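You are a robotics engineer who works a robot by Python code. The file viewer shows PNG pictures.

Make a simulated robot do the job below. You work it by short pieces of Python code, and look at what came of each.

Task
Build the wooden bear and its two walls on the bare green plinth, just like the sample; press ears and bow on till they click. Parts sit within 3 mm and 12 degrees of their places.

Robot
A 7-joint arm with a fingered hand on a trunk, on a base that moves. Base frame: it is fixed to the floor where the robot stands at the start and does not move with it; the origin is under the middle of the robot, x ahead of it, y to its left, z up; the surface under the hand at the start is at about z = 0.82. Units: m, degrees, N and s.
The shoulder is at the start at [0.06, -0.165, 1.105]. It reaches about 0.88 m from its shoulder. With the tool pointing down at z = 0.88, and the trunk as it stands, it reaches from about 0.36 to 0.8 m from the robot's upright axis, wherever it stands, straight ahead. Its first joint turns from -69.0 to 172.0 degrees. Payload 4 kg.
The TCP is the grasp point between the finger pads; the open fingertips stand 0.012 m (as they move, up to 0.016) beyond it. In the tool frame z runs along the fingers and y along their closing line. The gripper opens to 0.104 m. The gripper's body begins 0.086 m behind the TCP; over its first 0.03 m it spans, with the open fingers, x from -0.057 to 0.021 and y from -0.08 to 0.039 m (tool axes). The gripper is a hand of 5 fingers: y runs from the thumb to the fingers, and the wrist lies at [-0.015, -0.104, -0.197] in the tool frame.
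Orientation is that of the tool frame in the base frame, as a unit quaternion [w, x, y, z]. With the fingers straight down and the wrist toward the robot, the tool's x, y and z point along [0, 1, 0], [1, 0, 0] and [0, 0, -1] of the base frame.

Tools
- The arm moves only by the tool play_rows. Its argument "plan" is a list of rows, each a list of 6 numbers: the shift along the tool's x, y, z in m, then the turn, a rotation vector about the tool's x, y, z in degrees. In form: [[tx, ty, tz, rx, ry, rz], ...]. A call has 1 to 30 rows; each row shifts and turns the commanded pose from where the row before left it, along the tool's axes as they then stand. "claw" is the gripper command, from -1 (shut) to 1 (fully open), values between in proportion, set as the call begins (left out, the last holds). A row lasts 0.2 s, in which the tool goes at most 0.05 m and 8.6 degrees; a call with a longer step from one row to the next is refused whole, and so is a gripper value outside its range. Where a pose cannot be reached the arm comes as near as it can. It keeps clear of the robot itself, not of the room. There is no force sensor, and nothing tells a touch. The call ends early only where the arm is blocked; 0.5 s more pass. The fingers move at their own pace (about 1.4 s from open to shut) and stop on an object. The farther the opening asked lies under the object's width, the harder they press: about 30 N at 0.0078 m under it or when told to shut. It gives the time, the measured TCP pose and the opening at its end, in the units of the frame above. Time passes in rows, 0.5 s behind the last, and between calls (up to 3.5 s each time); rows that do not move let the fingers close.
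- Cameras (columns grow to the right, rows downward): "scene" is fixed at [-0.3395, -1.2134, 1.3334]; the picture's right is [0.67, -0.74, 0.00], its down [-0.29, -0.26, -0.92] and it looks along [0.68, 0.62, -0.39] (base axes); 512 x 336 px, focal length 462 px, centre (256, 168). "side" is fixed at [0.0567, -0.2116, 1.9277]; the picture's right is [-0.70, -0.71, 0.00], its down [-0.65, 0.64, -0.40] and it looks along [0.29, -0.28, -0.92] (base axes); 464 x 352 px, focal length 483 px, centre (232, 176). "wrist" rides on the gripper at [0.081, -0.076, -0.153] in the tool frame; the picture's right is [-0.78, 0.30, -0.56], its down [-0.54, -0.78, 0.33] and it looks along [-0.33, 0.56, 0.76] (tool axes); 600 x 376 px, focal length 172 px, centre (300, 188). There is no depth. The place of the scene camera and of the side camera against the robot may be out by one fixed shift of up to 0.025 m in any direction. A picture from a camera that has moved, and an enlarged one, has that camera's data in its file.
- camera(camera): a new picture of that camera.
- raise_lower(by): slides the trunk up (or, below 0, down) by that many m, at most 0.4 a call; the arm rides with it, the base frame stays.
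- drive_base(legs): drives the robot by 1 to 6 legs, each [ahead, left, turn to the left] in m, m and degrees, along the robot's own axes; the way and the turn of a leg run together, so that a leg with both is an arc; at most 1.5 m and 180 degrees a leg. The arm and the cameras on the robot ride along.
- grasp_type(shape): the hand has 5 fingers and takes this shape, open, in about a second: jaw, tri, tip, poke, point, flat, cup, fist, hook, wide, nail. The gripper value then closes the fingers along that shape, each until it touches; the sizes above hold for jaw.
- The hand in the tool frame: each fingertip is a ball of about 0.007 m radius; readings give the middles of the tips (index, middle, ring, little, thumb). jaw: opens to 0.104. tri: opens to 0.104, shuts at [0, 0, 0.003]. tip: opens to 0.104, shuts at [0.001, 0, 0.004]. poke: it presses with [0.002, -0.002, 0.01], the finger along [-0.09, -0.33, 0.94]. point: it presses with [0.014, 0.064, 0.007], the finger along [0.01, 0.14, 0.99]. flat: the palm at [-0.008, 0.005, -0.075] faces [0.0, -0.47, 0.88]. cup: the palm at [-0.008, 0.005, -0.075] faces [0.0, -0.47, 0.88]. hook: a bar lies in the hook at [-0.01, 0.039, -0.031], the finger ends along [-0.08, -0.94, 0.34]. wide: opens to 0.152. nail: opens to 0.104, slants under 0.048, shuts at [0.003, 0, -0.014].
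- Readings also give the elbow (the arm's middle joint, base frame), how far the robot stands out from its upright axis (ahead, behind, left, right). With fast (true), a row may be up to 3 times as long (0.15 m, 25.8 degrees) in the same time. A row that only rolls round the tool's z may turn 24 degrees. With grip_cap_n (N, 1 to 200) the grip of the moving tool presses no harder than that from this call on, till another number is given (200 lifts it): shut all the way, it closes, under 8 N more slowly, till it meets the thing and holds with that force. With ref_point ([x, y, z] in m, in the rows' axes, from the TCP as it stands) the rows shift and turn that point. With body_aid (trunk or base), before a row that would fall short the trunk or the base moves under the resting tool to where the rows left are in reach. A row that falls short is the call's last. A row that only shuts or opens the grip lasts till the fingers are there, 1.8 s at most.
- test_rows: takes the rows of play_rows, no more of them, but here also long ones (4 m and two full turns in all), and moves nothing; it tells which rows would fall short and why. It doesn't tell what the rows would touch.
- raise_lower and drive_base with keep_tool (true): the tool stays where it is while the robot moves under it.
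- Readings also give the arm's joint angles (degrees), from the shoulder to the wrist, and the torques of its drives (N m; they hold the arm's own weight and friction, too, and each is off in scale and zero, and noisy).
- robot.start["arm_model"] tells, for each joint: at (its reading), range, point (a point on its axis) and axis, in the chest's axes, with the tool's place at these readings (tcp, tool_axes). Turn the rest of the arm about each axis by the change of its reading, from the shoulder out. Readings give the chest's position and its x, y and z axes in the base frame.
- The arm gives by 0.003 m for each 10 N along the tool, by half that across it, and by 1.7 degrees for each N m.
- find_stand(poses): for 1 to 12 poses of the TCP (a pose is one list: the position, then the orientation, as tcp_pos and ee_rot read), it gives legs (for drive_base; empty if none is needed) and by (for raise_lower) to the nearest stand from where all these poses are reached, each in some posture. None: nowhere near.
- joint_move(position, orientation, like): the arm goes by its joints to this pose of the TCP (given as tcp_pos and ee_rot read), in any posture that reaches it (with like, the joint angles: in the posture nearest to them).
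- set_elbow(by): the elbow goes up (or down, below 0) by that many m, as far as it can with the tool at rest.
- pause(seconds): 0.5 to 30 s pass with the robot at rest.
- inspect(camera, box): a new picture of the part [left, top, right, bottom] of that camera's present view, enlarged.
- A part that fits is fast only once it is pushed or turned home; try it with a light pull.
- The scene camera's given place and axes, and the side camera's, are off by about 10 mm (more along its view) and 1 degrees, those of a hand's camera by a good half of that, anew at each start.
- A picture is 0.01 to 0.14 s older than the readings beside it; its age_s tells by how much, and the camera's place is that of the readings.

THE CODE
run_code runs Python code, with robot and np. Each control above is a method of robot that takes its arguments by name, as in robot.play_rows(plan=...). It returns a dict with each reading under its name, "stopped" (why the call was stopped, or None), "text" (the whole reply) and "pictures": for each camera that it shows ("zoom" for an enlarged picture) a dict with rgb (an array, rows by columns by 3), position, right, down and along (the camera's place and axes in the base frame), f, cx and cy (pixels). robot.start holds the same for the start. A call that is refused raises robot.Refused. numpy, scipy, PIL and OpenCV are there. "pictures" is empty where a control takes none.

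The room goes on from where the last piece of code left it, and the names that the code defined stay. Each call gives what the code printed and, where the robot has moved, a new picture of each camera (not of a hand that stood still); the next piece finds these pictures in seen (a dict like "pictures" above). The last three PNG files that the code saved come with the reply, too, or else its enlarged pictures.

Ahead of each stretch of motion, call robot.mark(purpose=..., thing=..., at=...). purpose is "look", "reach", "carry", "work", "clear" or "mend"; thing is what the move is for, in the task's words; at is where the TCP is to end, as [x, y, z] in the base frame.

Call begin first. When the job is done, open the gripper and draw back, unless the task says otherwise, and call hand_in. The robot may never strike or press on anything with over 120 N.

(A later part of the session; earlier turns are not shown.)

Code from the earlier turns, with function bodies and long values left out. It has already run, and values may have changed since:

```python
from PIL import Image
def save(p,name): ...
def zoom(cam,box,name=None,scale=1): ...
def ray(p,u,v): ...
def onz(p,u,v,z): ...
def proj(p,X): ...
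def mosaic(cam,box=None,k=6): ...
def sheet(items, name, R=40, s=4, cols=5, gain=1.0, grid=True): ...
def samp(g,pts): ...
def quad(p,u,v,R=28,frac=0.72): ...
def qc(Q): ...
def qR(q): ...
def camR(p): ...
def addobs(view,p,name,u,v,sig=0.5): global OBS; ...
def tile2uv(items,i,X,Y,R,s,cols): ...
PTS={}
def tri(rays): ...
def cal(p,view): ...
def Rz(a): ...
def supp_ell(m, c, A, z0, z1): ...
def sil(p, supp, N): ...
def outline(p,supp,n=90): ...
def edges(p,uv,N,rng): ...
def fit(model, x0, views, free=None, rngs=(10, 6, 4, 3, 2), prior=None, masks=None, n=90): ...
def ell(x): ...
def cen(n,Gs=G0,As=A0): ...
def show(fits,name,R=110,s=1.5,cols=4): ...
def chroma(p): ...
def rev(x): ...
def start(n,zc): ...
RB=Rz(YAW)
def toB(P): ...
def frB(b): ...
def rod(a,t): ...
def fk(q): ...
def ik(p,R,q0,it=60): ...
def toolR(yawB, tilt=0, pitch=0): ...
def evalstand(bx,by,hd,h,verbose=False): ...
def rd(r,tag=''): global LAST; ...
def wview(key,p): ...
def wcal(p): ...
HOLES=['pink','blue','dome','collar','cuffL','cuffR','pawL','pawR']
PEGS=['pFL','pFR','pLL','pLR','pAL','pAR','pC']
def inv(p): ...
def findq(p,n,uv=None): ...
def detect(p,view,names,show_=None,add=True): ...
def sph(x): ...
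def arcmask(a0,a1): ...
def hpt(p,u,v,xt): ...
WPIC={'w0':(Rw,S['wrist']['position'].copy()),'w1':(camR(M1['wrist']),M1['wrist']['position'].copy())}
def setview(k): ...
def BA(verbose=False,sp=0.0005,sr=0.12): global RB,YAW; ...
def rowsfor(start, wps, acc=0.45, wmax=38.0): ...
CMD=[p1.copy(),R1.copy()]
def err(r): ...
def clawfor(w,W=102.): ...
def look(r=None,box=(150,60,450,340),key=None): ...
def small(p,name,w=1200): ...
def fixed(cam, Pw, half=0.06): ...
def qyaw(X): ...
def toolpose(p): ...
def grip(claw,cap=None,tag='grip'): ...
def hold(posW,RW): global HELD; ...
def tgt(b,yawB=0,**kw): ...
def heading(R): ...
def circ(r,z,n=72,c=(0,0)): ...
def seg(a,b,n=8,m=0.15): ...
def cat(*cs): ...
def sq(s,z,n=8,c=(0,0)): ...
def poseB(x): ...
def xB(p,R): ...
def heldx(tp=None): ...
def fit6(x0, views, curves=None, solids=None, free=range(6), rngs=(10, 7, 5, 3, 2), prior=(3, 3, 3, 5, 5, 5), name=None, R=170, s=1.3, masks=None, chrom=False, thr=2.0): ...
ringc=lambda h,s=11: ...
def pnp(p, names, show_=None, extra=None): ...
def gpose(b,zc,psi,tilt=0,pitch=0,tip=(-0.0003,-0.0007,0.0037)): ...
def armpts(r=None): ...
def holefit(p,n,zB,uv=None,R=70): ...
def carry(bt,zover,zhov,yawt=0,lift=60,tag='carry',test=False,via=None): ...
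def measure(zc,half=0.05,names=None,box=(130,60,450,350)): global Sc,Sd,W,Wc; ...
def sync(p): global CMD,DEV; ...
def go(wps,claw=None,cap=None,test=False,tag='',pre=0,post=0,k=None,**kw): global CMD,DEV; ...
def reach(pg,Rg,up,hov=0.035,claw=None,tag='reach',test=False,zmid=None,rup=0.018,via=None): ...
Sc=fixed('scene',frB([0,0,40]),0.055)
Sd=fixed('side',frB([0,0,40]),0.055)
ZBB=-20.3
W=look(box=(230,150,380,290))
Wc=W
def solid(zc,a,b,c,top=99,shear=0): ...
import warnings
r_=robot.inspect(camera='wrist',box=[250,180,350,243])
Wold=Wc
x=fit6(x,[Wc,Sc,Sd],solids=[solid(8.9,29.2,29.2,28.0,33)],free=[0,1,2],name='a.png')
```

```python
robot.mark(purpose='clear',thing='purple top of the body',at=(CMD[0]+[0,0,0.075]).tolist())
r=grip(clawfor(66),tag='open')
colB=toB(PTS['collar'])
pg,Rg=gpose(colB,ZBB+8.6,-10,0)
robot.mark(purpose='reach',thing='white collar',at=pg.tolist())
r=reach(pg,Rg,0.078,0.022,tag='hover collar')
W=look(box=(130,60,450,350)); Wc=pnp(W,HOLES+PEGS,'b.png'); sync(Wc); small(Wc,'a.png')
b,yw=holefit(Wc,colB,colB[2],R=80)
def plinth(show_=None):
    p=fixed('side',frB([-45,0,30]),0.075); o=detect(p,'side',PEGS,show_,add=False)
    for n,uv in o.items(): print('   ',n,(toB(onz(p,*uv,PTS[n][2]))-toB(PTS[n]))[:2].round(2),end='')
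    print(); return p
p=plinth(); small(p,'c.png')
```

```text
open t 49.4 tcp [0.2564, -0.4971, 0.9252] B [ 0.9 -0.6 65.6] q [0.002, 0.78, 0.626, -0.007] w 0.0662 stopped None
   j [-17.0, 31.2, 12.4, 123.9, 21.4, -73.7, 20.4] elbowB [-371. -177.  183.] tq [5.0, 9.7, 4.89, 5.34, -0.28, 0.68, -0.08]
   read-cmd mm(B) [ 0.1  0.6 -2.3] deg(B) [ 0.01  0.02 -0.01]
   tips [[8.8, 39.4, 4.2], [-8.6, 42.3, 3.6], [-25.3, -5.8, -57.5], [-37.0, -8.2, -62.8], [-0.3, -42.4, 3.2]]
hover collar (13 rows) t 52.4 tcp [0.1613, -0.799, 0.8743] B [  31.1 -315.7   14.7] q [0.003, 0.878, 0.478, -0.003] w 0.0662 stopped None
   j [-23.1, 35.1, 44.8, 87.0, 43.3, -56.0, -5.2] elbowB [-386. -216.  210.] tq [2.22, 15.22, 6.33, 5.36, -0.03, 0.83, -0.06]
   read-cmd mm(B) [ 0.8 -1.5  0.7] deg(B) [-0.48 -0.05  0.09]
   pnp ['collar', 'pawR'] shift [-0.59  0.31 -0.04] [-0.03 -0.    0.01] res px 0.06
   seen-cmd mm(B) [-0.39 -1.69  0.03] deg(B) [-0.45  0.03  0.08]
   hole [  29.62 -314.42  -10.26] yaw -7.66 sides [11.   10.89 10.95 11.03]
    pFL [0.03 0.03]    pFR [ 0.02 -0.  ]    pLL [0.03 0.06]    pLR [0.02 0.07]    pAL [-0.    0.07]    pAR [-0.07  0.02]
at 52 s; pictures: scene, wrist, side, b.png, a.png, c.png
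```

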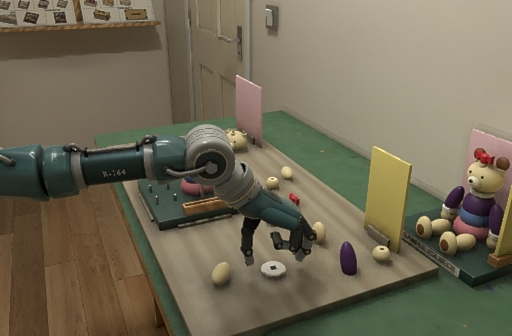

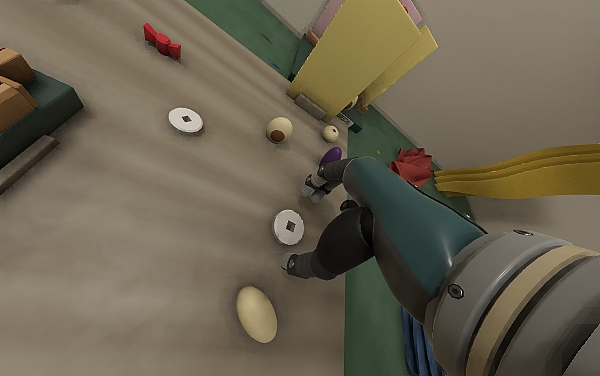

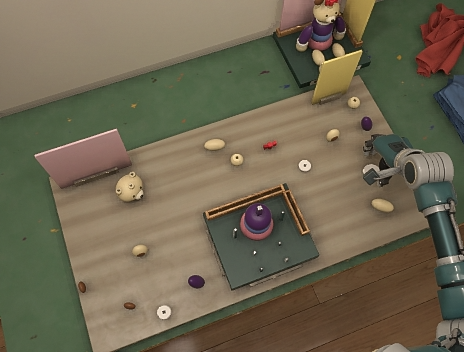

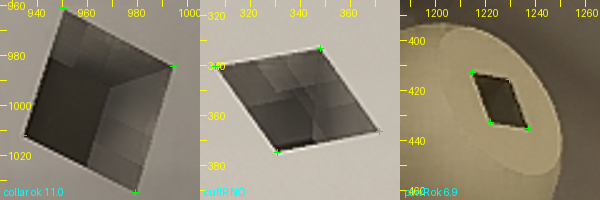

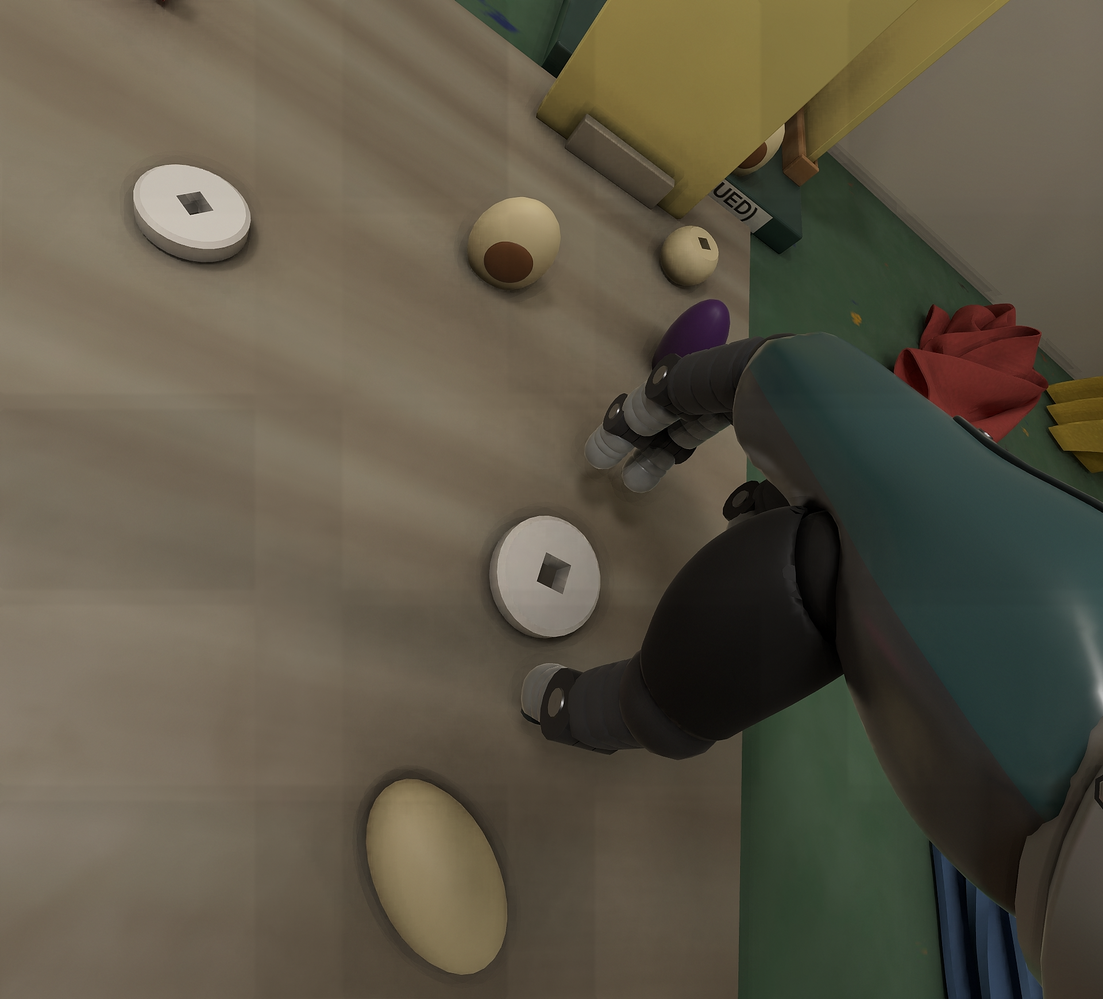

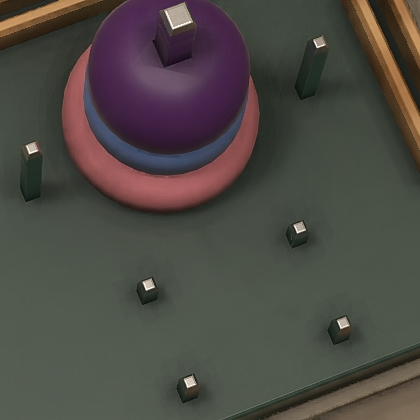

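```python
pg,Rg=gpose(b,ZBB+8.6,-10,0)
r=go([dict(p=pg+[0,0,0.008],R=Rg,v=0.06,r=0.004),dict(p=pg,v=0.03)],claw=clawfor(54),tag='round collar')
W=look(box=(130,100,380,290)); Wc=pnp(W,['collar','pawR']); sync(Wc)
b1,_=holefit(Wc,b,colB[2],R=90); print('centre in tool',CMD[1].T@(frB([b1[0],b1[1],ZBB+8.6])-CMD[0])*1e3)
Sc=fixed('scene',frB(b1),0.05); small(Sc,'a.png')
```

```text
round collar (4 rows) t 53.5 tcp [0.1622, -0.7976, 0.8529] B [  31.4 -314.    -6.7] q [0.002, 0.878, 0.478, 0.001] w 0.0544 stopped None
   j [-21.9, 34.3, 43.3, 84.0, 43.5, -53.2, -6.8] elbowB [-384. -212.  204.] tq [2.42, 16.08, 6.17, 5.27, 0.01, 0.77, -0.12]
   read-cmd mm(B) [1.  0.2 1.3] deg(B) [-0.05 -0.25  0.09]
   pnp ['collar', 'pawR'] shift [-0.43  0.03  0.31] [ 0.    0.02 -0.02] res px 0.07
   seen-cmd mm(B) [ 0.5  -0.05  1.4 ] deg(B) [-0.05 -0.23  0.08]
   hole [  29.57 -314.4   -10.26] yaw -7.88 sides [11.   10.99 10.94 10.94]
centre in tool [-0.32435484 -1.27255184  5.09220289]
at 54 s; pictures: scene, wrist, side, a.png
```

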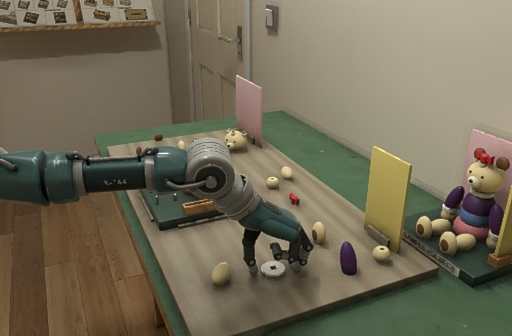

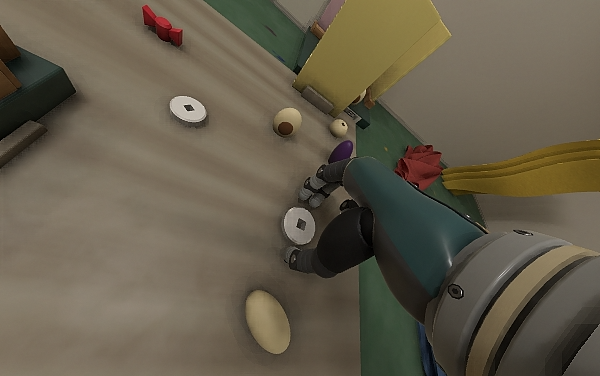

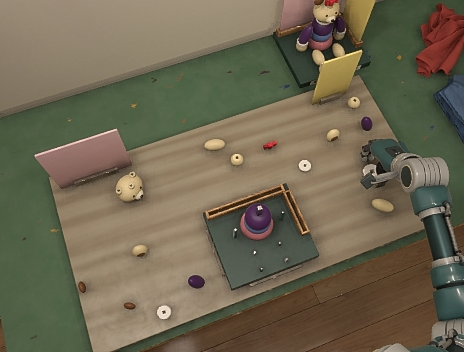

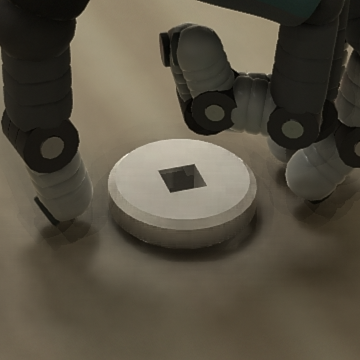

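```python
r=go([dict(p=CMD[0]+RB@np.array([-0.4,0,-1.7])*1e-3)],tag='sink',k=0)
r=grip(-1,8)
W=look(box=(130,100,380,290)); Wc=pnp(W,['pawR']); sync(Wc)
b2,yw2=holefit(Wc,b,colB[2],R=90)
Sc=fixed('scene',frB(b1),0.05)
collarC=lambda x:cat(circ(x[6],10.0),sq(11,10.0))
x=fit6([b2[0],b2[1],ZBB,0,0,yw2,19.3],[Wc,Sc],curves=collarC,free=range(7),rngs=(5,3,2),name='a.png')
hold(*poseB(x)); print(HELD[0]*1e3); rcol=x[6]
HOLES.remove('collar')
```

```text
sink (1 rows) t 54.2 tcp [0.1614, -0.7958, 0.8507] B [  29.9 -312.7   -8.9] q [0.002, 0.878, 0.478, 0.001] w 0.0549 stopped None
   j [-22.0, 34.1, 43.3, 83.9, 43.5, -53.0, -6.9] elbowB [-384. -212.  204.] tq [2.72, 14.85, 5.83, 5.1, 0.04, 0.82, -0.09]
   read-cmd mm(B) [-0.5  1.6 -0.6] deg(B) [-0.01 -0.02  0.01]
grip t 55.3 tcp [0.1615, -0.7957, 0.8509] B [  30.  -312.6   -8.7] q [0.002, 0.878, 0.478, 0.001] w 0.0357 stopped None
   j [-21.9, 34.1, 43.3, 83.9, 43.5, -53.0, -6.9] elbowB [-384. -212.  204.] tq [1.63, 15.57, 5.79, 4.6, 0.06, 0.61, -0.1]
   read-cmd mm(B) [-0.5  1.7 -0.4] deg(B) [-0.01 -0.02  0.01]
   tips [[9.0, 23.7, 3.9], [-9.5, 25.5, 4.1], [-25.0, -7.9, -55.7], [-36.1, -7.9, -61.8], [-0.2, -28.3, 2.5]]
   pnp ['pawR'] shift [-0.52 -0.52  0.18] [-0.04  0.06  0.03] res px 0.07
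   seen-cmd mm(B) [-0.44  0.49  0.28] deg(B) [-0.01  0.01 -0.03]
   hole [  29.12 -314.29  -10.26] yaw -6.79 sides [10.99 10.99 10.97 10.94]
   fit [29.17, -314.33, -20.3, -0.01, -0.08, -6.73, 18.96] sd [0.03, 0.03, 0.03, 0.11, 0.15, 0.49, 0.02] inl [(91, 98), (96, 100)]
[-0.66077104 -0.79034522 12.2735995 ]
at 55 s; pictures: scene, wrist, side, a.png
```

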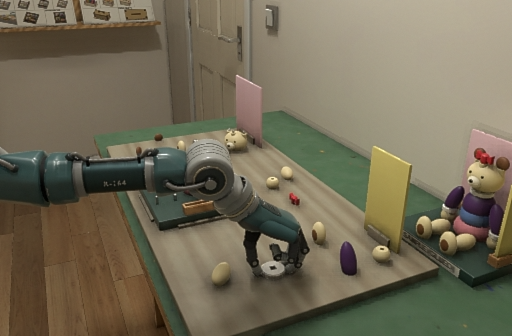

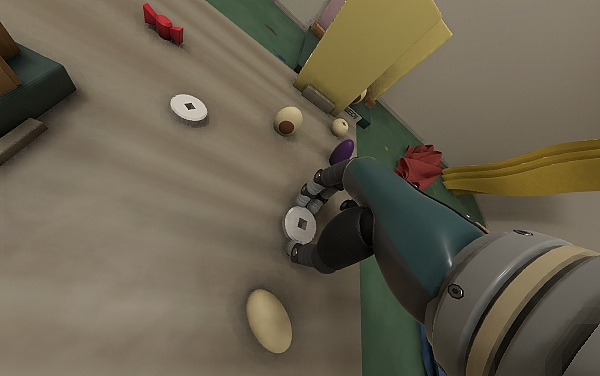

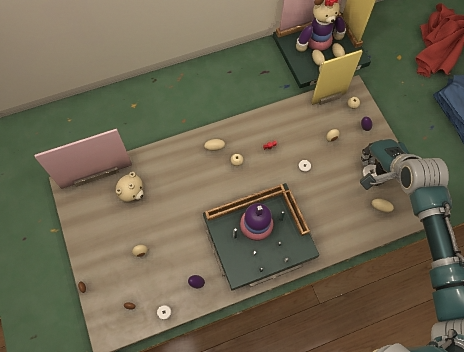

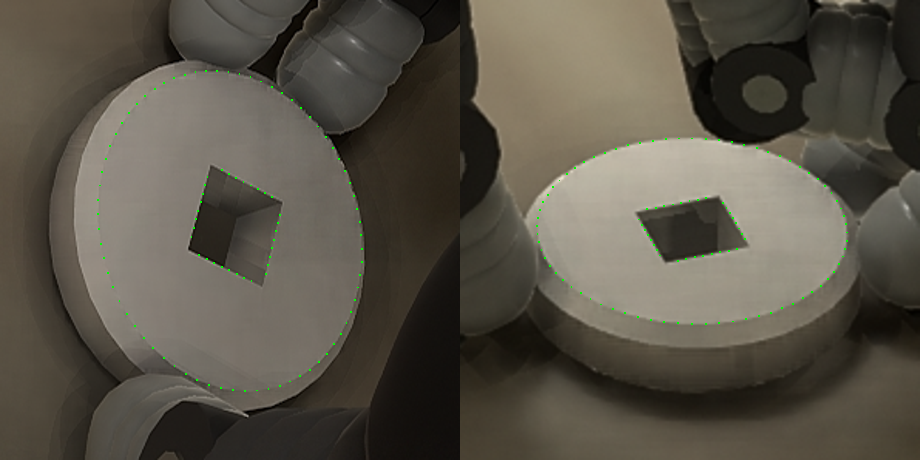

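```python
robot.mark(purpose='carry',thing='white collar',at=tgt([0,0,85.7])['p'].tolist())
r=carry([0,0],138,124,tag='carry collar')
x=measure(5,0.04)
x=fit6(np.r_[x,rcol],[Wc,Sc,Sd],curves=collarC,name='a.png')
```

```text
carry collar (13 rows) t 58.4 tcp [0.2585, -0.4954, 0.9983] B [  2.2   1.8 138.7] q [-0.002, 0.85, 0.527, 0.0] w 0.0 stopped None
   j [-9.1, 33.0, 12.1, 132.3, 17.1, -92.6, 35.2] elbowB [-331. -171.  183.] tq [5.66, 9.88, 5.04, 4.85, -0.33, 0.62, -0.09]
   read-cmd mm(B) [1.4 1.2 2.5] deg(B) [ 0.16  0.34 -0.22]
   pnp ['pLL', 'pLR', 'pAL', 'pAR'] shift [-0.17  0.03  0.01] [-0.   -0.   -0.09] res px 0.34
   seen-cmd mm(B) [1.55 0.38 3.57] deg(B) [ 0.07  0.37 -0.08]
   held [ 1.4700e+00  4.0000e-01  1.2757e+02  7.0000e-02  3.7000e-01 -8.0000e-02]
   fit [2.42, 1.23, 127.85, 7.13, -0.93, 20.34, 18.96] sd [0.09, 0.08, 0.06, 0.26, 0.32, 1.13] inl [(28, 46), (27, 47), (17, 34)]
at 58 s; pictures: scene, wrist, side, a.png
```

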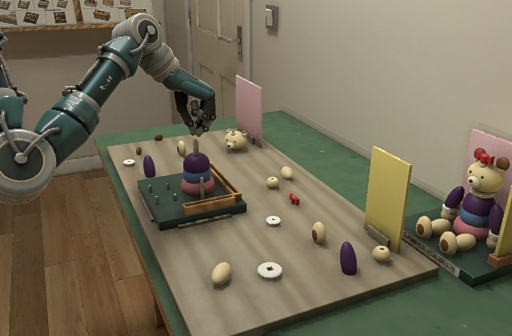

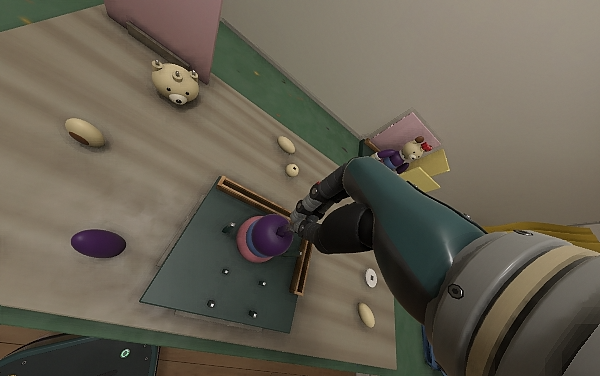

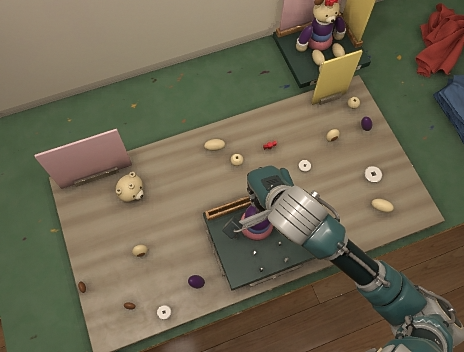

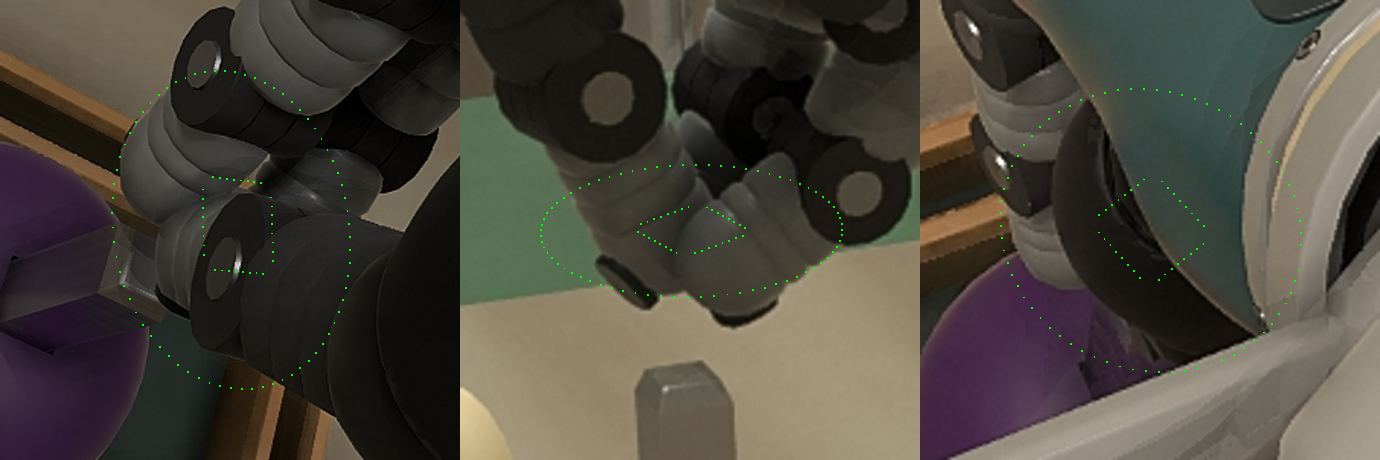

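```python
c=frB([25,-315,-10]); Sc=fixed('scene',c,0.045); Sd=fixed('side',c,0.045)
b0=toB(onz(cal(dict(seen['side']),'side'),374,174,c[2])); print(b0)
b,yw=holefit(Sd,b0,-10.3,R=36)
x=fit6([b[0],b[1],ZBB,0,0,yw,rcol],[Sc,Sd],curves=collarC,rngs=(5,3,2),name='a.png'); b=x[:3]; yw=x[5]
pg,Rg=gpose(b,ZBB+7.3,-10,-1.5,2.0,tip=(-0.0003,-0.001,0.0033))
robot.mark(purpose='mend',thing='white collar',at=pg.tolist())
r=reach(pg,Rg,0.008,0.02,claw=clawfor(54),tag='back to collar',rup=0.004)
W=look(box=(130,100,380,290)); Wc=pnp(W,['pawR','cuffR']); sync(Wc)
b1,_=holefit(Wc,b,-10.3,R=90); print((np.array(LAST['fingertips'])*1e3).round(1).tolist())
```

```text
[  22.12429311 -315.12788795  -10.        ]
   hole [  22.95 -314.84  -10.3 ] yaw -3.75 sides [10.84 10.92 10.9  10.81]
   fit [22.93, -314.83, -20.21, 0.01, -0.01, -3.71, 18.96] sd [0.05, 0.05, 0.04, 0.13, 0.17, 0.84] inl [(98, 101), (83, 97)]
back to collar (12 rows) t 61.1 tcp [0.1527, -0.7973, 0.8718] B [  22.5 -317.5   12.2] q [0.019, 0.878, 0.478, -0.002] w 0.0538 stopped None
   j [-26.1, 34.3, 45.0, 89.0, 43.3, -52.9, -4.4] elbowB [-400. -217.  214.] tq [1.73, 14.44, 6.39, 5.36, 0.0, 0.9, -0.08]
   read-cmd mm(B) [-1.4 -2.9  1.9] deg(B) [0.29 0.15 0.06]
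   pnp [] shift [0. 0. 0.] [0. 0. 0.] res px None
   seen-cmd mm(B) [-1.5  -2.49  2.14] deg(B) [0.28 0.14 0.14]
   hole [  23.85 -314.69  -10.3 ] yaw -3.57 sides [10.96 10.89 10.93 10.96]
[[9.3, 34.6, 3.8], [-9.3, 33.7, 5.1], [-25.0, -6.3, -56.3], [-36.6, -8.6, -61.0], [-0.5, -35.0, 2.9]]
at 61 s; pictures: scene, wrist, side, a.png
```

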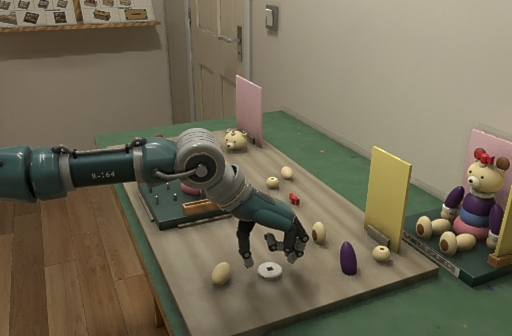

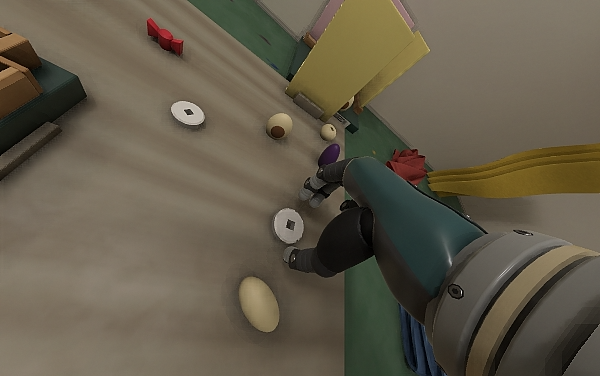

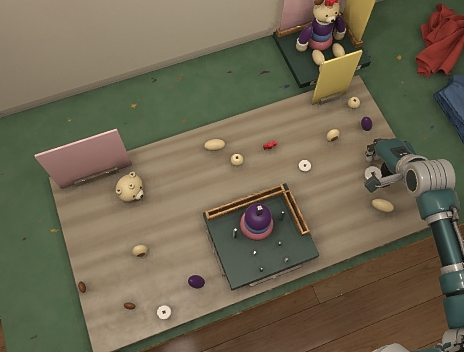

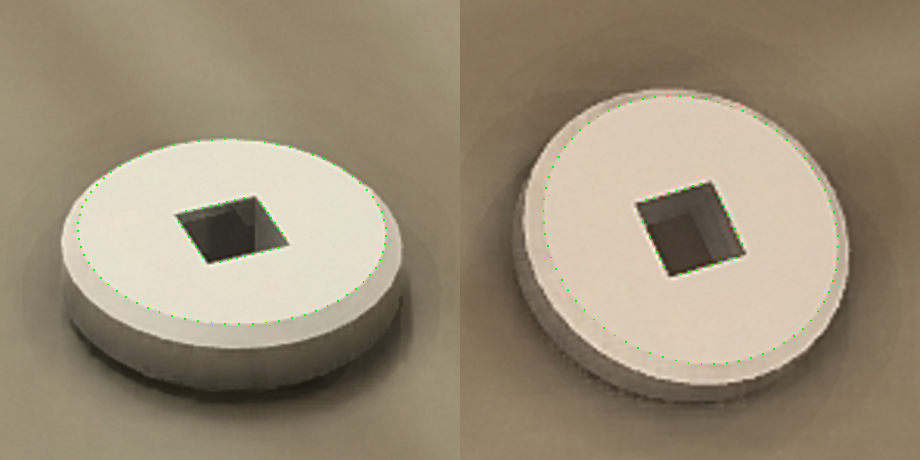

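```python
pg,Rg=gpose(b1,ZBB+6.6,-10,-1.5,2.0,tip=(-0.0003,-0.001,0.0033))
r=go([dict(p=pg+[0,0,0.007],R=Rg,v=0.06,r=0.004),dict(p=pg,v=0.02)],tag='round collar')
def tipsB(r=None):
    r=r or LAST; return np.array([toB(CMD[0]+CMD[1]@np.array(t)) for t in r['fingertips']])
W=look(box=(130,100,380,290)); Wc=W
def selfref(p,name,bB):
    PTS[name]=frB(bB); return pnp(p,[name]+[n for n in HOLES if n!=name])
Wc=selfref(W,'collar',[b[0],b[1],-10.3]); sync(Wc); print(tipsB()[[0,1,4]].round(1), 'board',ZBB)
Sc=fixed('scene',frB(b1),0.045); Image.fromarray(Sc['rgb']).resize((900,900),Image.BICUBIC).save('a.png')
```

```text
round collar (4 rows) t 62.1 tcp [0.1572, -0.796, 0.8527] B [  26.1 -314.5   -6.9] q [0.024, 0.88, 0.474, 0.0] w 0.0542 stopped None
   j [-24.3, 33.2, 42.9, 86.2, 41.7, -49.8, -4.8] elbowB [-396. -209.  207.] tq [0.35, 12.43, 3.84, 3.15, 0.01, 0.38, -0.2]
   read-cmd mm(B) [ 1.3 -0.1  3.5] deg(B) [ 0.12 -0.45 -0.44]
   pnp [] shift [0. 0. 0.] [0. 0. 0.] res px None
   seen-cmd mm(B) [ 0.53 -0.17  3.64] deg(B) [ 0.08 -0.46 -0.34]
[[  61.1 -311.8   -9.3]
 [  57.  -329.9  -10.2]
 [  -9.4 -308.   -11.5]] board -20.3
at 62 s; pictures: scene, wrist, side, a.png
```

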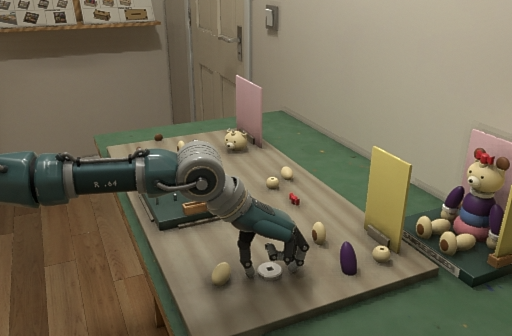

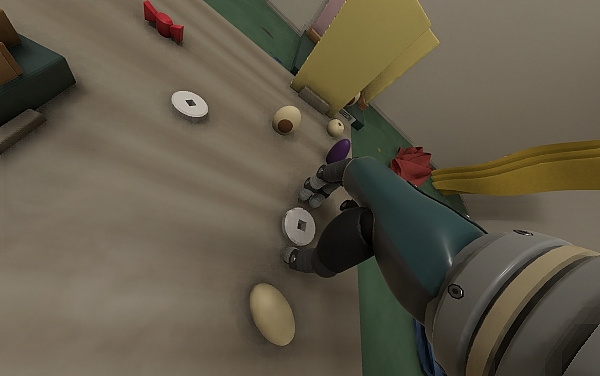

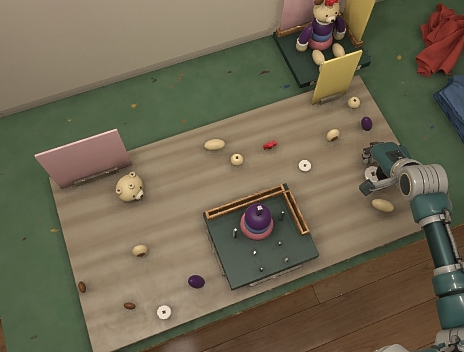

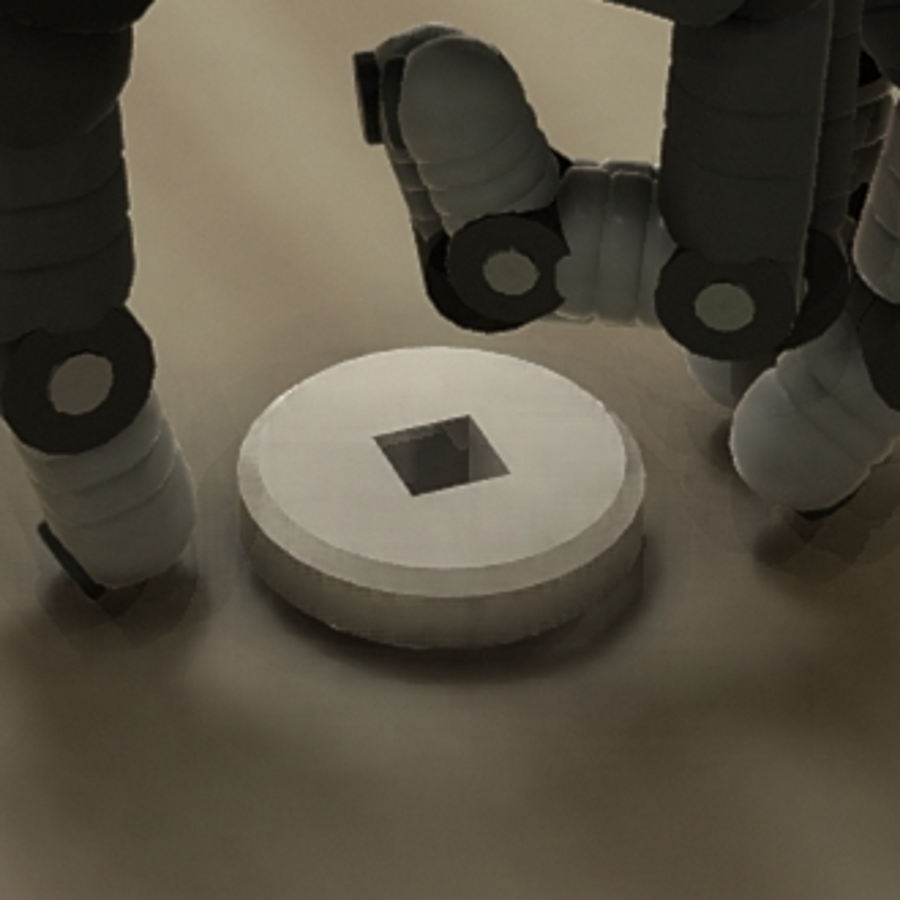

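```python
b1,yw=holefit(Wc,b,-10.3,R=90)
offs=CMD[0]-pg; Rseen=CMD[1].copy()
CMD=[pg+offs*[1,1,0]+[0,0,0.0012],Rseen]; DEV=np.zeros(3)
pg2,Rg2=gpose(b1,ZBB+7.7,-10,-2,-0.2,tip=(-0.0003,-0.001,0.0035))
r=go([dict(p=pg2,R=Rg2,v=0.02)],tag='level',k=0)
r=grip(-1,4)
W=look(box=(230,150,380,290)); Wc=W; t,R=toolpose(Wc); print('tool B',toB(t)); 
Sc=fixed('scene',frB(b1),0.045); Image.fromarray(Sc['rgb']).resize((900,900),Image.BICUBIC).save('b.png')
x=fit6([b1[0],b1[1],ZBB,0,0,yw,rcol],[Wc,Sc],curves=collarC,rngs=(10,5,3,2),name='a.png')
tp,Rp=poseB(x); HELD=(R.T@(tp-t),R.T@Rp); print(HELD[0]*1e3)
```

```text
hole [  23.36 -315.58  -10.3 ] yaw -3.68 sides [11.01 10.97 10.99 11.01]
level (2 rows) t 63.1 tcp [0.1569, -0.7957, 0.8505] B [  25.7 -314.4   -9.1] q [0.009, 0.878, 0.478, -0.017] w 0.0548 stopped None
   j [-23.7, 34.7, 41.9, 85.4, 41.2, -52.2, -4.2] elbowB [-388. -214.  210.] tq [0.3, 12.68, 5.22, 3.39, -0.13, 0.08, -0.22]
   read-cmd mm(B) [1.3 1.  0.1] deg(B) [-0.23 -0.14  0.1 ]
grip t 63.8 tcp [0.1565, -0.7959, 0.8508] B [  25.4 -314.7   -8.8] q [0.01, 0.878, 0.478, -0.016] w 0.0446 stopped None
   j [-23.8, 34.7, 42.0, 85.4, 41.3, -52.2, -4.2] elbowB [-390. -215.  209.] tq [1.17, 13.21, 4.56, 2.91, 0.01, 0.02, -0.28]
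   read-cmd mm(B) [1.  0.6 0.4] deg(B) [-0.21 -0.3   0.1 ]
   tips [[9.4, 30.9, 3.7], [-9.4, 26.0, 4.4], [-25.0, -6.3, -56.3], [-36.6, -8.6, -61.0], [0.1, -31.0, 2.4]]
tool B [  24.85579453 -314.97685311   -8.50001803]
   fit [23.1, -314.67, -20.36, 0.04, 0.0, -3.68, 18.96] sd [0.04, 0.04, 0.03, 0.11, 0.14, 0.53] inl [(93, 99), (98, 101)]
[ 0.45729798 -1.7915748  11.84899848]
at 64 s; pictures: scene, wrist, side, b.png, a.png
```

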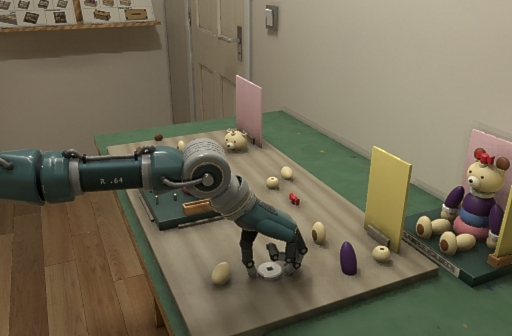

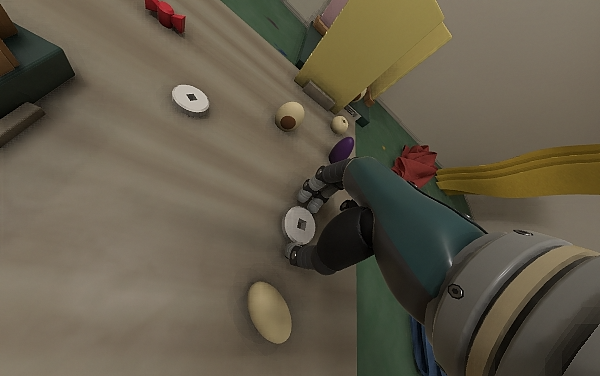

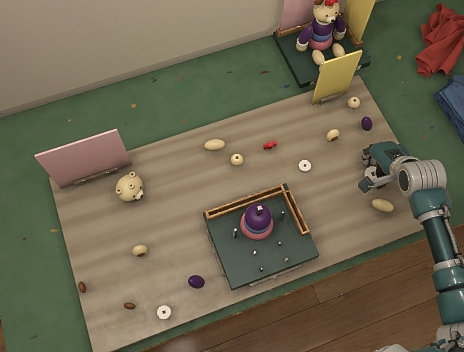

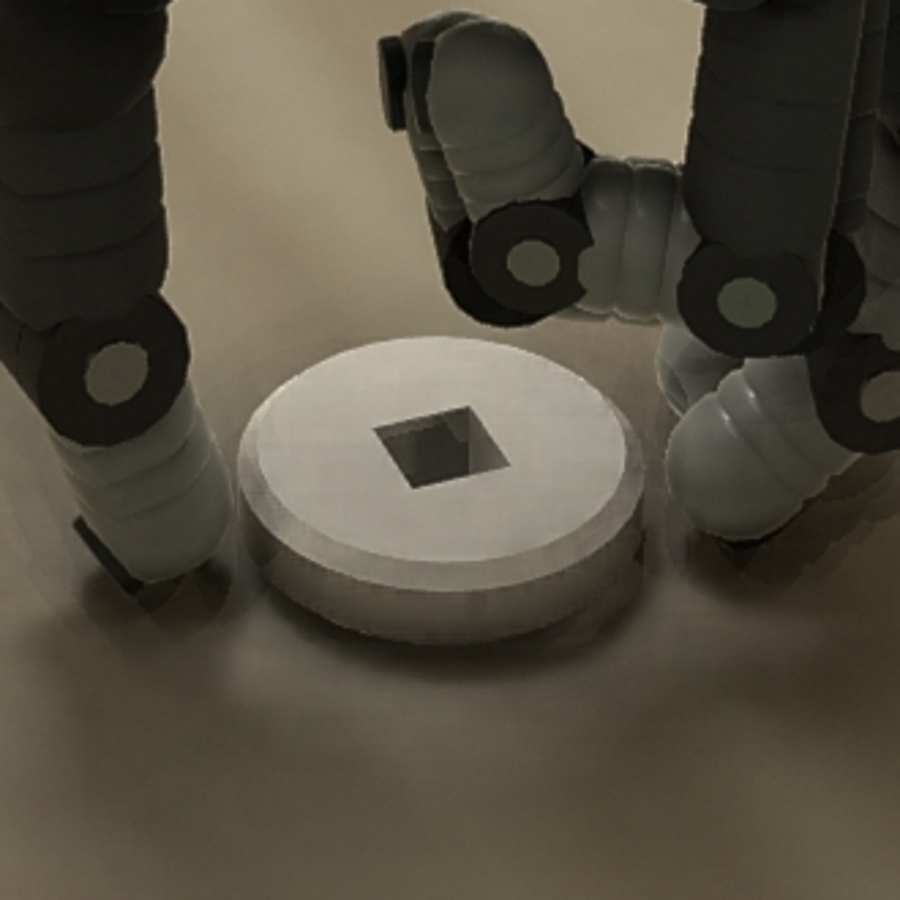

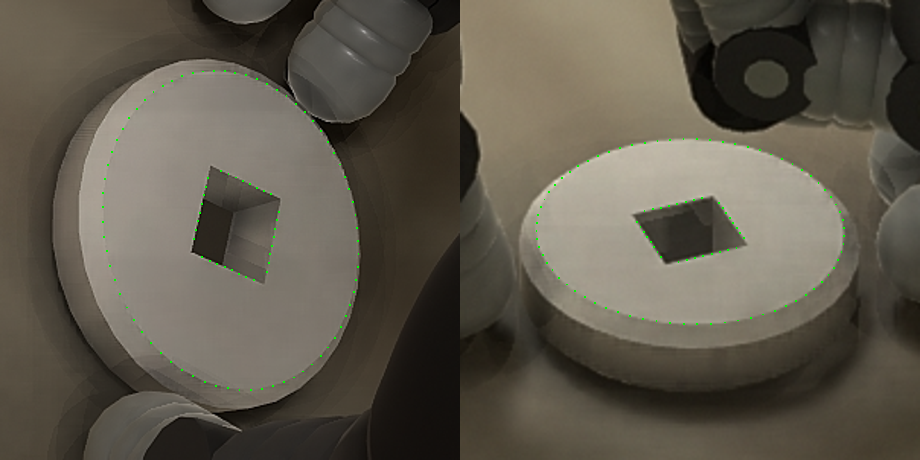

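```python
r=go([dict(p=CMD[0]+RB@np.array([-0.7,-0.5,1.2])*1e-3,v=0.002)],tag='ease',k=0,post=3)
print((np.array(r['fingertips'])*1e3).round(1).tolist())
W=look(box=(230,150,380,290)); Wc=W; t,R=toolpose(Wc); print('tool B',toB(t)); 
Sc=fixed('scene',frB(b1),0.045); Image.fromarray(Sc['rgb']).resize((900,900),Image.BICUBIC).save('b.png')
x=fit6(x,[Wc,Sc],curves=collarC,rngs=(10,5,3,2),name='a.png')
tp,Rp=poseB(x); HELD=(R.T@(tp-t),R.T@Rp); print(HELD[0]*1e3)
```

```text
ease (7 rows) t 65.3 tcp [0.1566, -0.7959, 0.851] B [  25.5 -314.7   -8.6] q [0.01, 0.878, 0.479, -0.016] w 0.0341 stopped None
   j [-23.9, 34.7, 42.1, 85.5, 41.4, -52.2, -4.3] elbowB [-390. -215.  209.] tq [0.44, 14.21, 5.66, 3.39, -0.21, 0.15, -0.22]
   read-cmd mm(B) [ 1.8  1.2 -0.6] deg(B) [-0.21 -0.3   0.2 ]
[[9.4, 22.1, 3.7], [-8.3, 22.6, 2.7], [-24.6, -7.6, -59.5], [-35.9, -7.4, -65.5], [-0.2, -27.8, 3.2]]
tool B [  24.95582589 -314.88043306   -8.28488803]
   fit [23.12, -314.56, -20.32, 0.1, -0.28, -1.84, 18.96] sd [0.03, 0.03, 0.03, 0.11, 0.13, 0.5] inl [(91, 100), (95, 101)]
[ 0.45820685 -1.86422381 12.02800824]
at 65 s; pictures: scene, wrist, side, b.png, a.png
```

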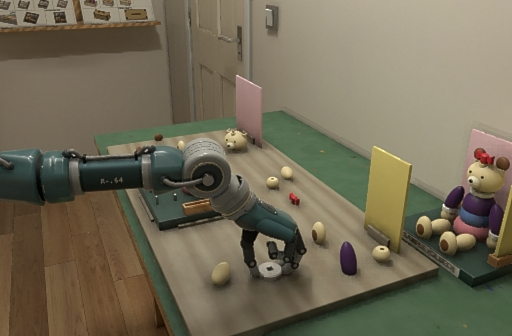

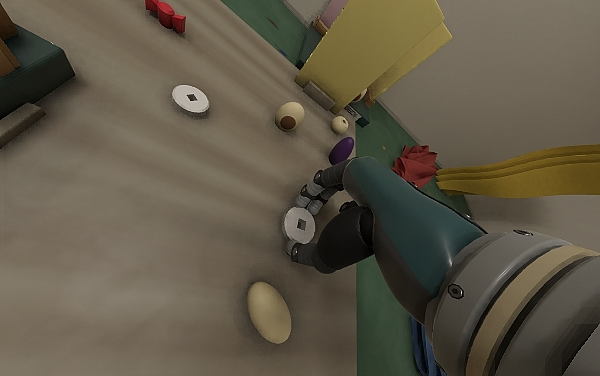

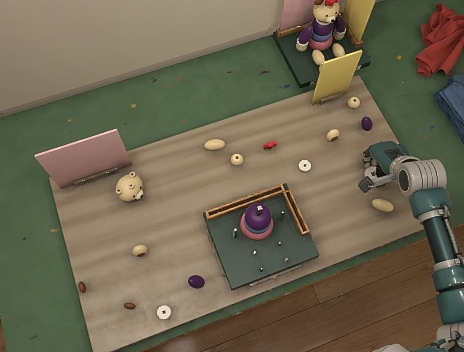

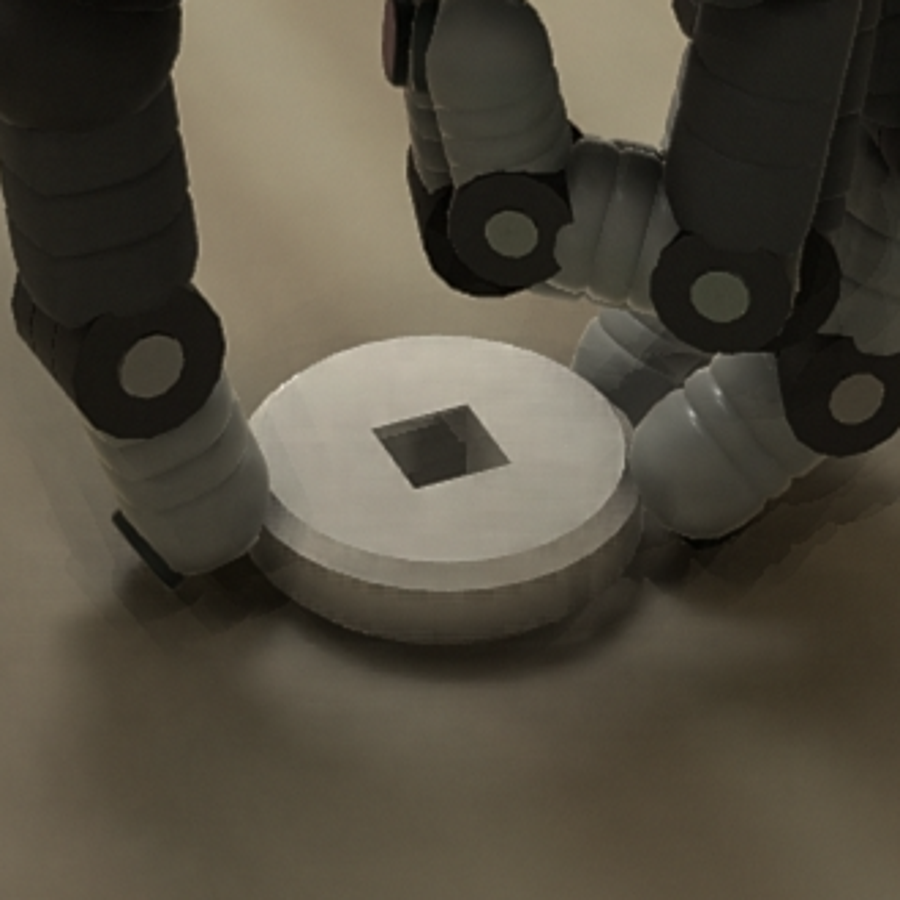

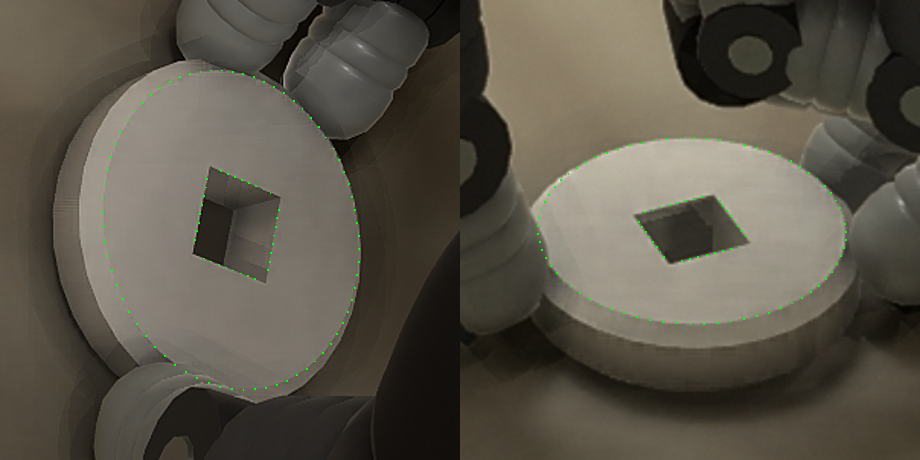

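```python
robot.mark(purpose='carry',thing='white collar',at=tgt([0,0,85.7])['p'].tolist())
r=go([dict(p=CMD[0]+[0,0,0.016],v=0.03)],tag='lift',k=0)
print((np.array(r['fingertips'])*1e3).round(1).tolist())
W=look(box=(230,150,380,290)); Wc=W; sync(Wc); DEV=np.zeros(3)
Sc=fixed('scene',frB(heldx()[:3]),0.045); Image.fromarray(Sc['rgb']).resize((900,900),Image.BICUBIC).save('b.png'); print(heldx())
x=fit6(np.r_[heldx(),rcol],[Wc,Sc],curves=collarC,rngs=(10,5,3,2),name='a.png')
```

```text
lift (3 rows) t 66.4 tcp [0.1555, -0.7944, 0.8653] B [  23.9 -313.7    5.7] q [0.006, 0.878, 0.478, -0.018] w 0.0299 stopped None
   j [-24.7, 35.2, 43.1, 87.8, 41.3, -54.5, -2.9] elbowB [-392. -219.  211.] tq [1.76, 15.57, 6.58, 4.76, 0.08, 0.75, -0.14]
   read-cmd mm(B) [ 0.2  2.1 -2.3] deg(B) [-0.11  0.2   0.09]
[[7.2, 17.9, 3.2], [-8.8, 19.9, 4.4], [-25.0, -5.7, -60.8], [-36.8, -6.8, -66.7], [1.4, -22.1, 2.1]]
   seen-cmd mm(B) [ 0.29  1.51 -2.3 ] deg(B) [-0.21  0.17  0.1 ]
[ 2.21197142e+01 -3.13999391e+02 -6.24337970e+00  1.04434235e-01
  7.40619211e-02 -1.95629768e+00]
   fit [21.91, -314.11, -4.49, -4.8, -7.21, -11.28, 18.96] sd [0.08, 0.1, 0.08, 0.42, 0.39, 1.21] inl [(18, 33), (24, 49)]
at 67 s; pictures: scene, wrist, side, b.png, a.png
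```

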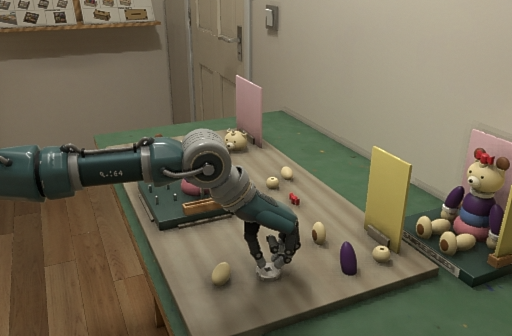

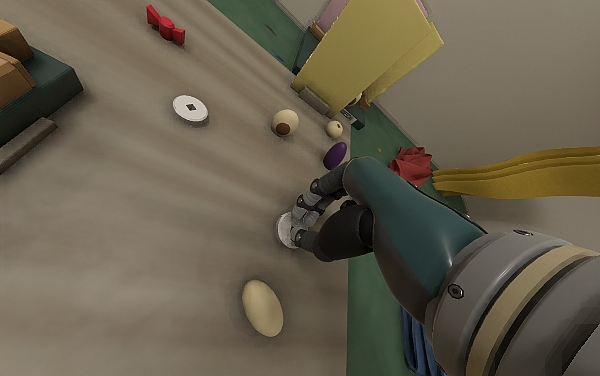

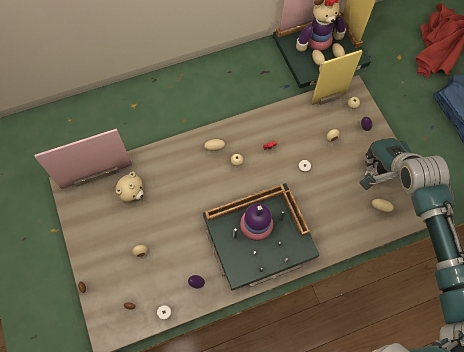

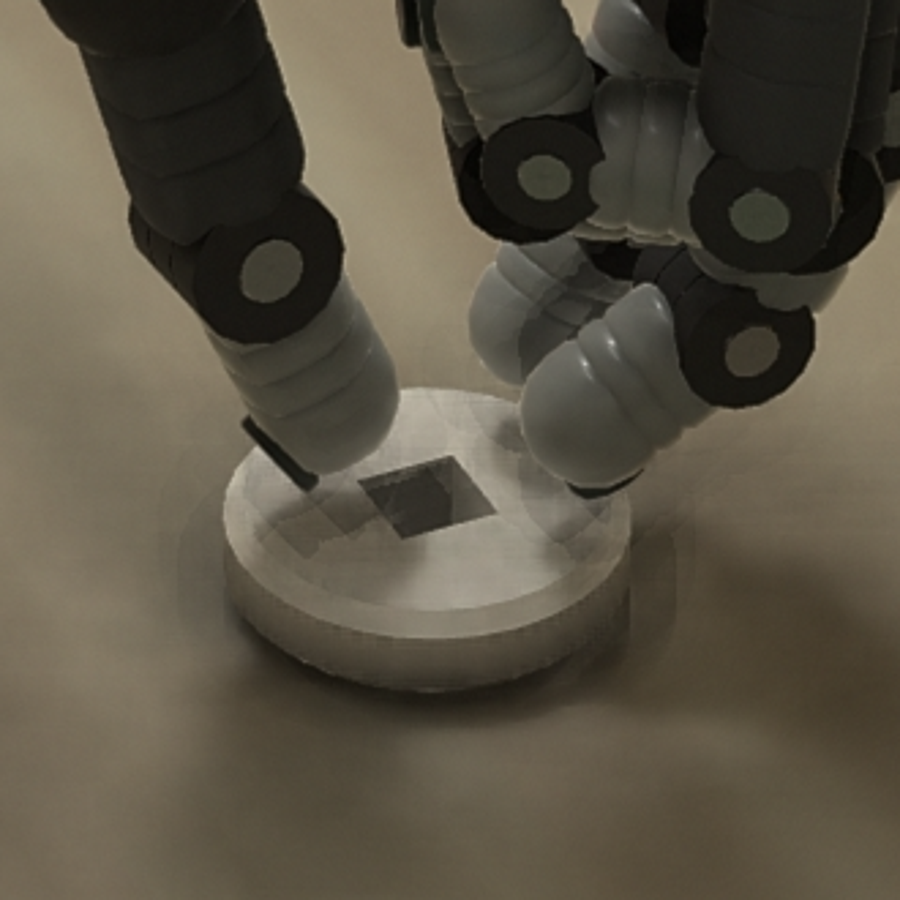

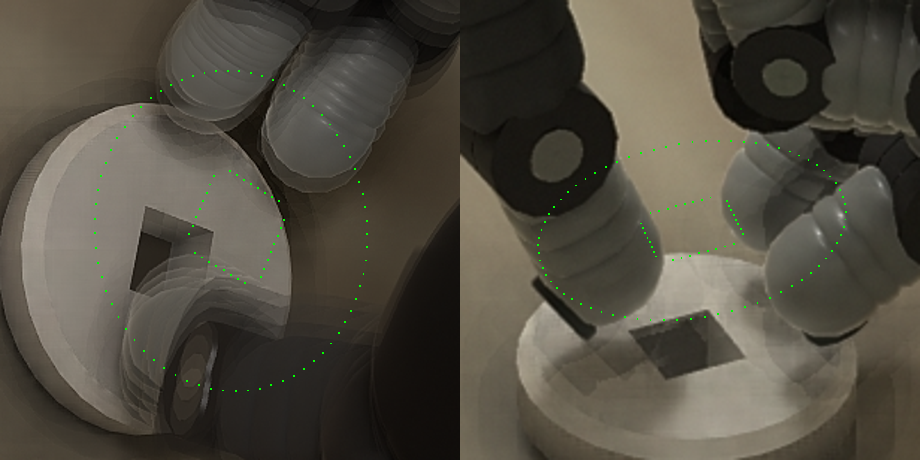

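```python
robot.mark(purpose='mend',thing='white collar',at=pg2.tolist())
r=go([dict(p=CMD[0]+[0,0,0.02],R=toolR(-10),v=0.1)],tag='up',k=0)
r=rd(robot.grasp_type(shape='nail'),'nail'); print((np.array(r['fingertips'])*1e3).round(1).tolist())
r=grip(clawfor(47,104),cap=5,tag='narrow')
W=look(box=(230,130,400,300)); Wc=W; sync(Wc); small(Wc,'a.png')
Sc=fixed('scene',CMD[0]+[0,0,0.005],0.06); Image.fromarray(Sc['rgb']).resize((1000,1000),Image.BICUBIC).save('b.png')
```

```text
up (3 rows) t 68.3 tcp [0.1571, -0.7961, 0.8862] B [  26.1 -314.7   26.6] q [0.002, 0.878, 0.478, -0.001] w 0.0003 stopped None
   j [-25.7, 36.1, 45.4, 89.5, 44.4, -56.5, -3.0] elbowB [-391. -225.  218.] tq [2.43, 14.81, 6.57, 4.74, 0.03, 0.71, -0.11]
   read-cmd mm(B) [ 2.1 -0.3  0.9] deg(B) [-0.23 -0.11  0.09]
nail t 69.2 tcp [0.1557, -0.7962, 0.8861] B [  24.8 -315.3   26.5] q [0.002, 0.878, 0.478, -0.001] w 0.0953 stopped None
   j [-25.8, 36.1, 45.5, 89.5, 44.5, -56.6, -3.1] elbowB [-395. -226.  220.] tq [1.63, 15.42, 6.54, 4.58, 0.06, 0.73, -0.12]
[[1.6, 53.9, 4.8], [-9.3, -5.0, -43.9], [-24.0, -8.0, -55.8], [-36.8, -6.3, -64.1], [-0.7, -56.8, 3.2]]
narrow t 71.2 tcp [0.1558, -0.7961, 0.886] B [  24.9 -315.2   26.4] q [0.002, 0.878, 0.478, -0.001] w 0.0468 stopped None
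   j [-25.7, 36.1, 45.5, 89.5, 44.5, -56.6, -3.1] elbowB [-394. -223.  220.] tq [1.69, 15.08, 6.68, 4.82, 0.05, 0.75, -0.11]
   read-cmd mm(B) [ 0.9 -0.8  0.7] deg(B) [-0.23 -0.11  0.09]
   tips [[0.8, 28.6, -12.7], [-9.1, -4.1, -48.9], [-24.6, -7.3, -57.0], [-36.2, -8.5, -64.8], [0.6, -29.1, -13.9]]
   seen-cmd mm(B) [ 1.01 -0.78  0.71] deg(B) [-0.3  -0.05  0.09]
at 71 s; pictures: scene, wrist, side, a.png, b.png
```

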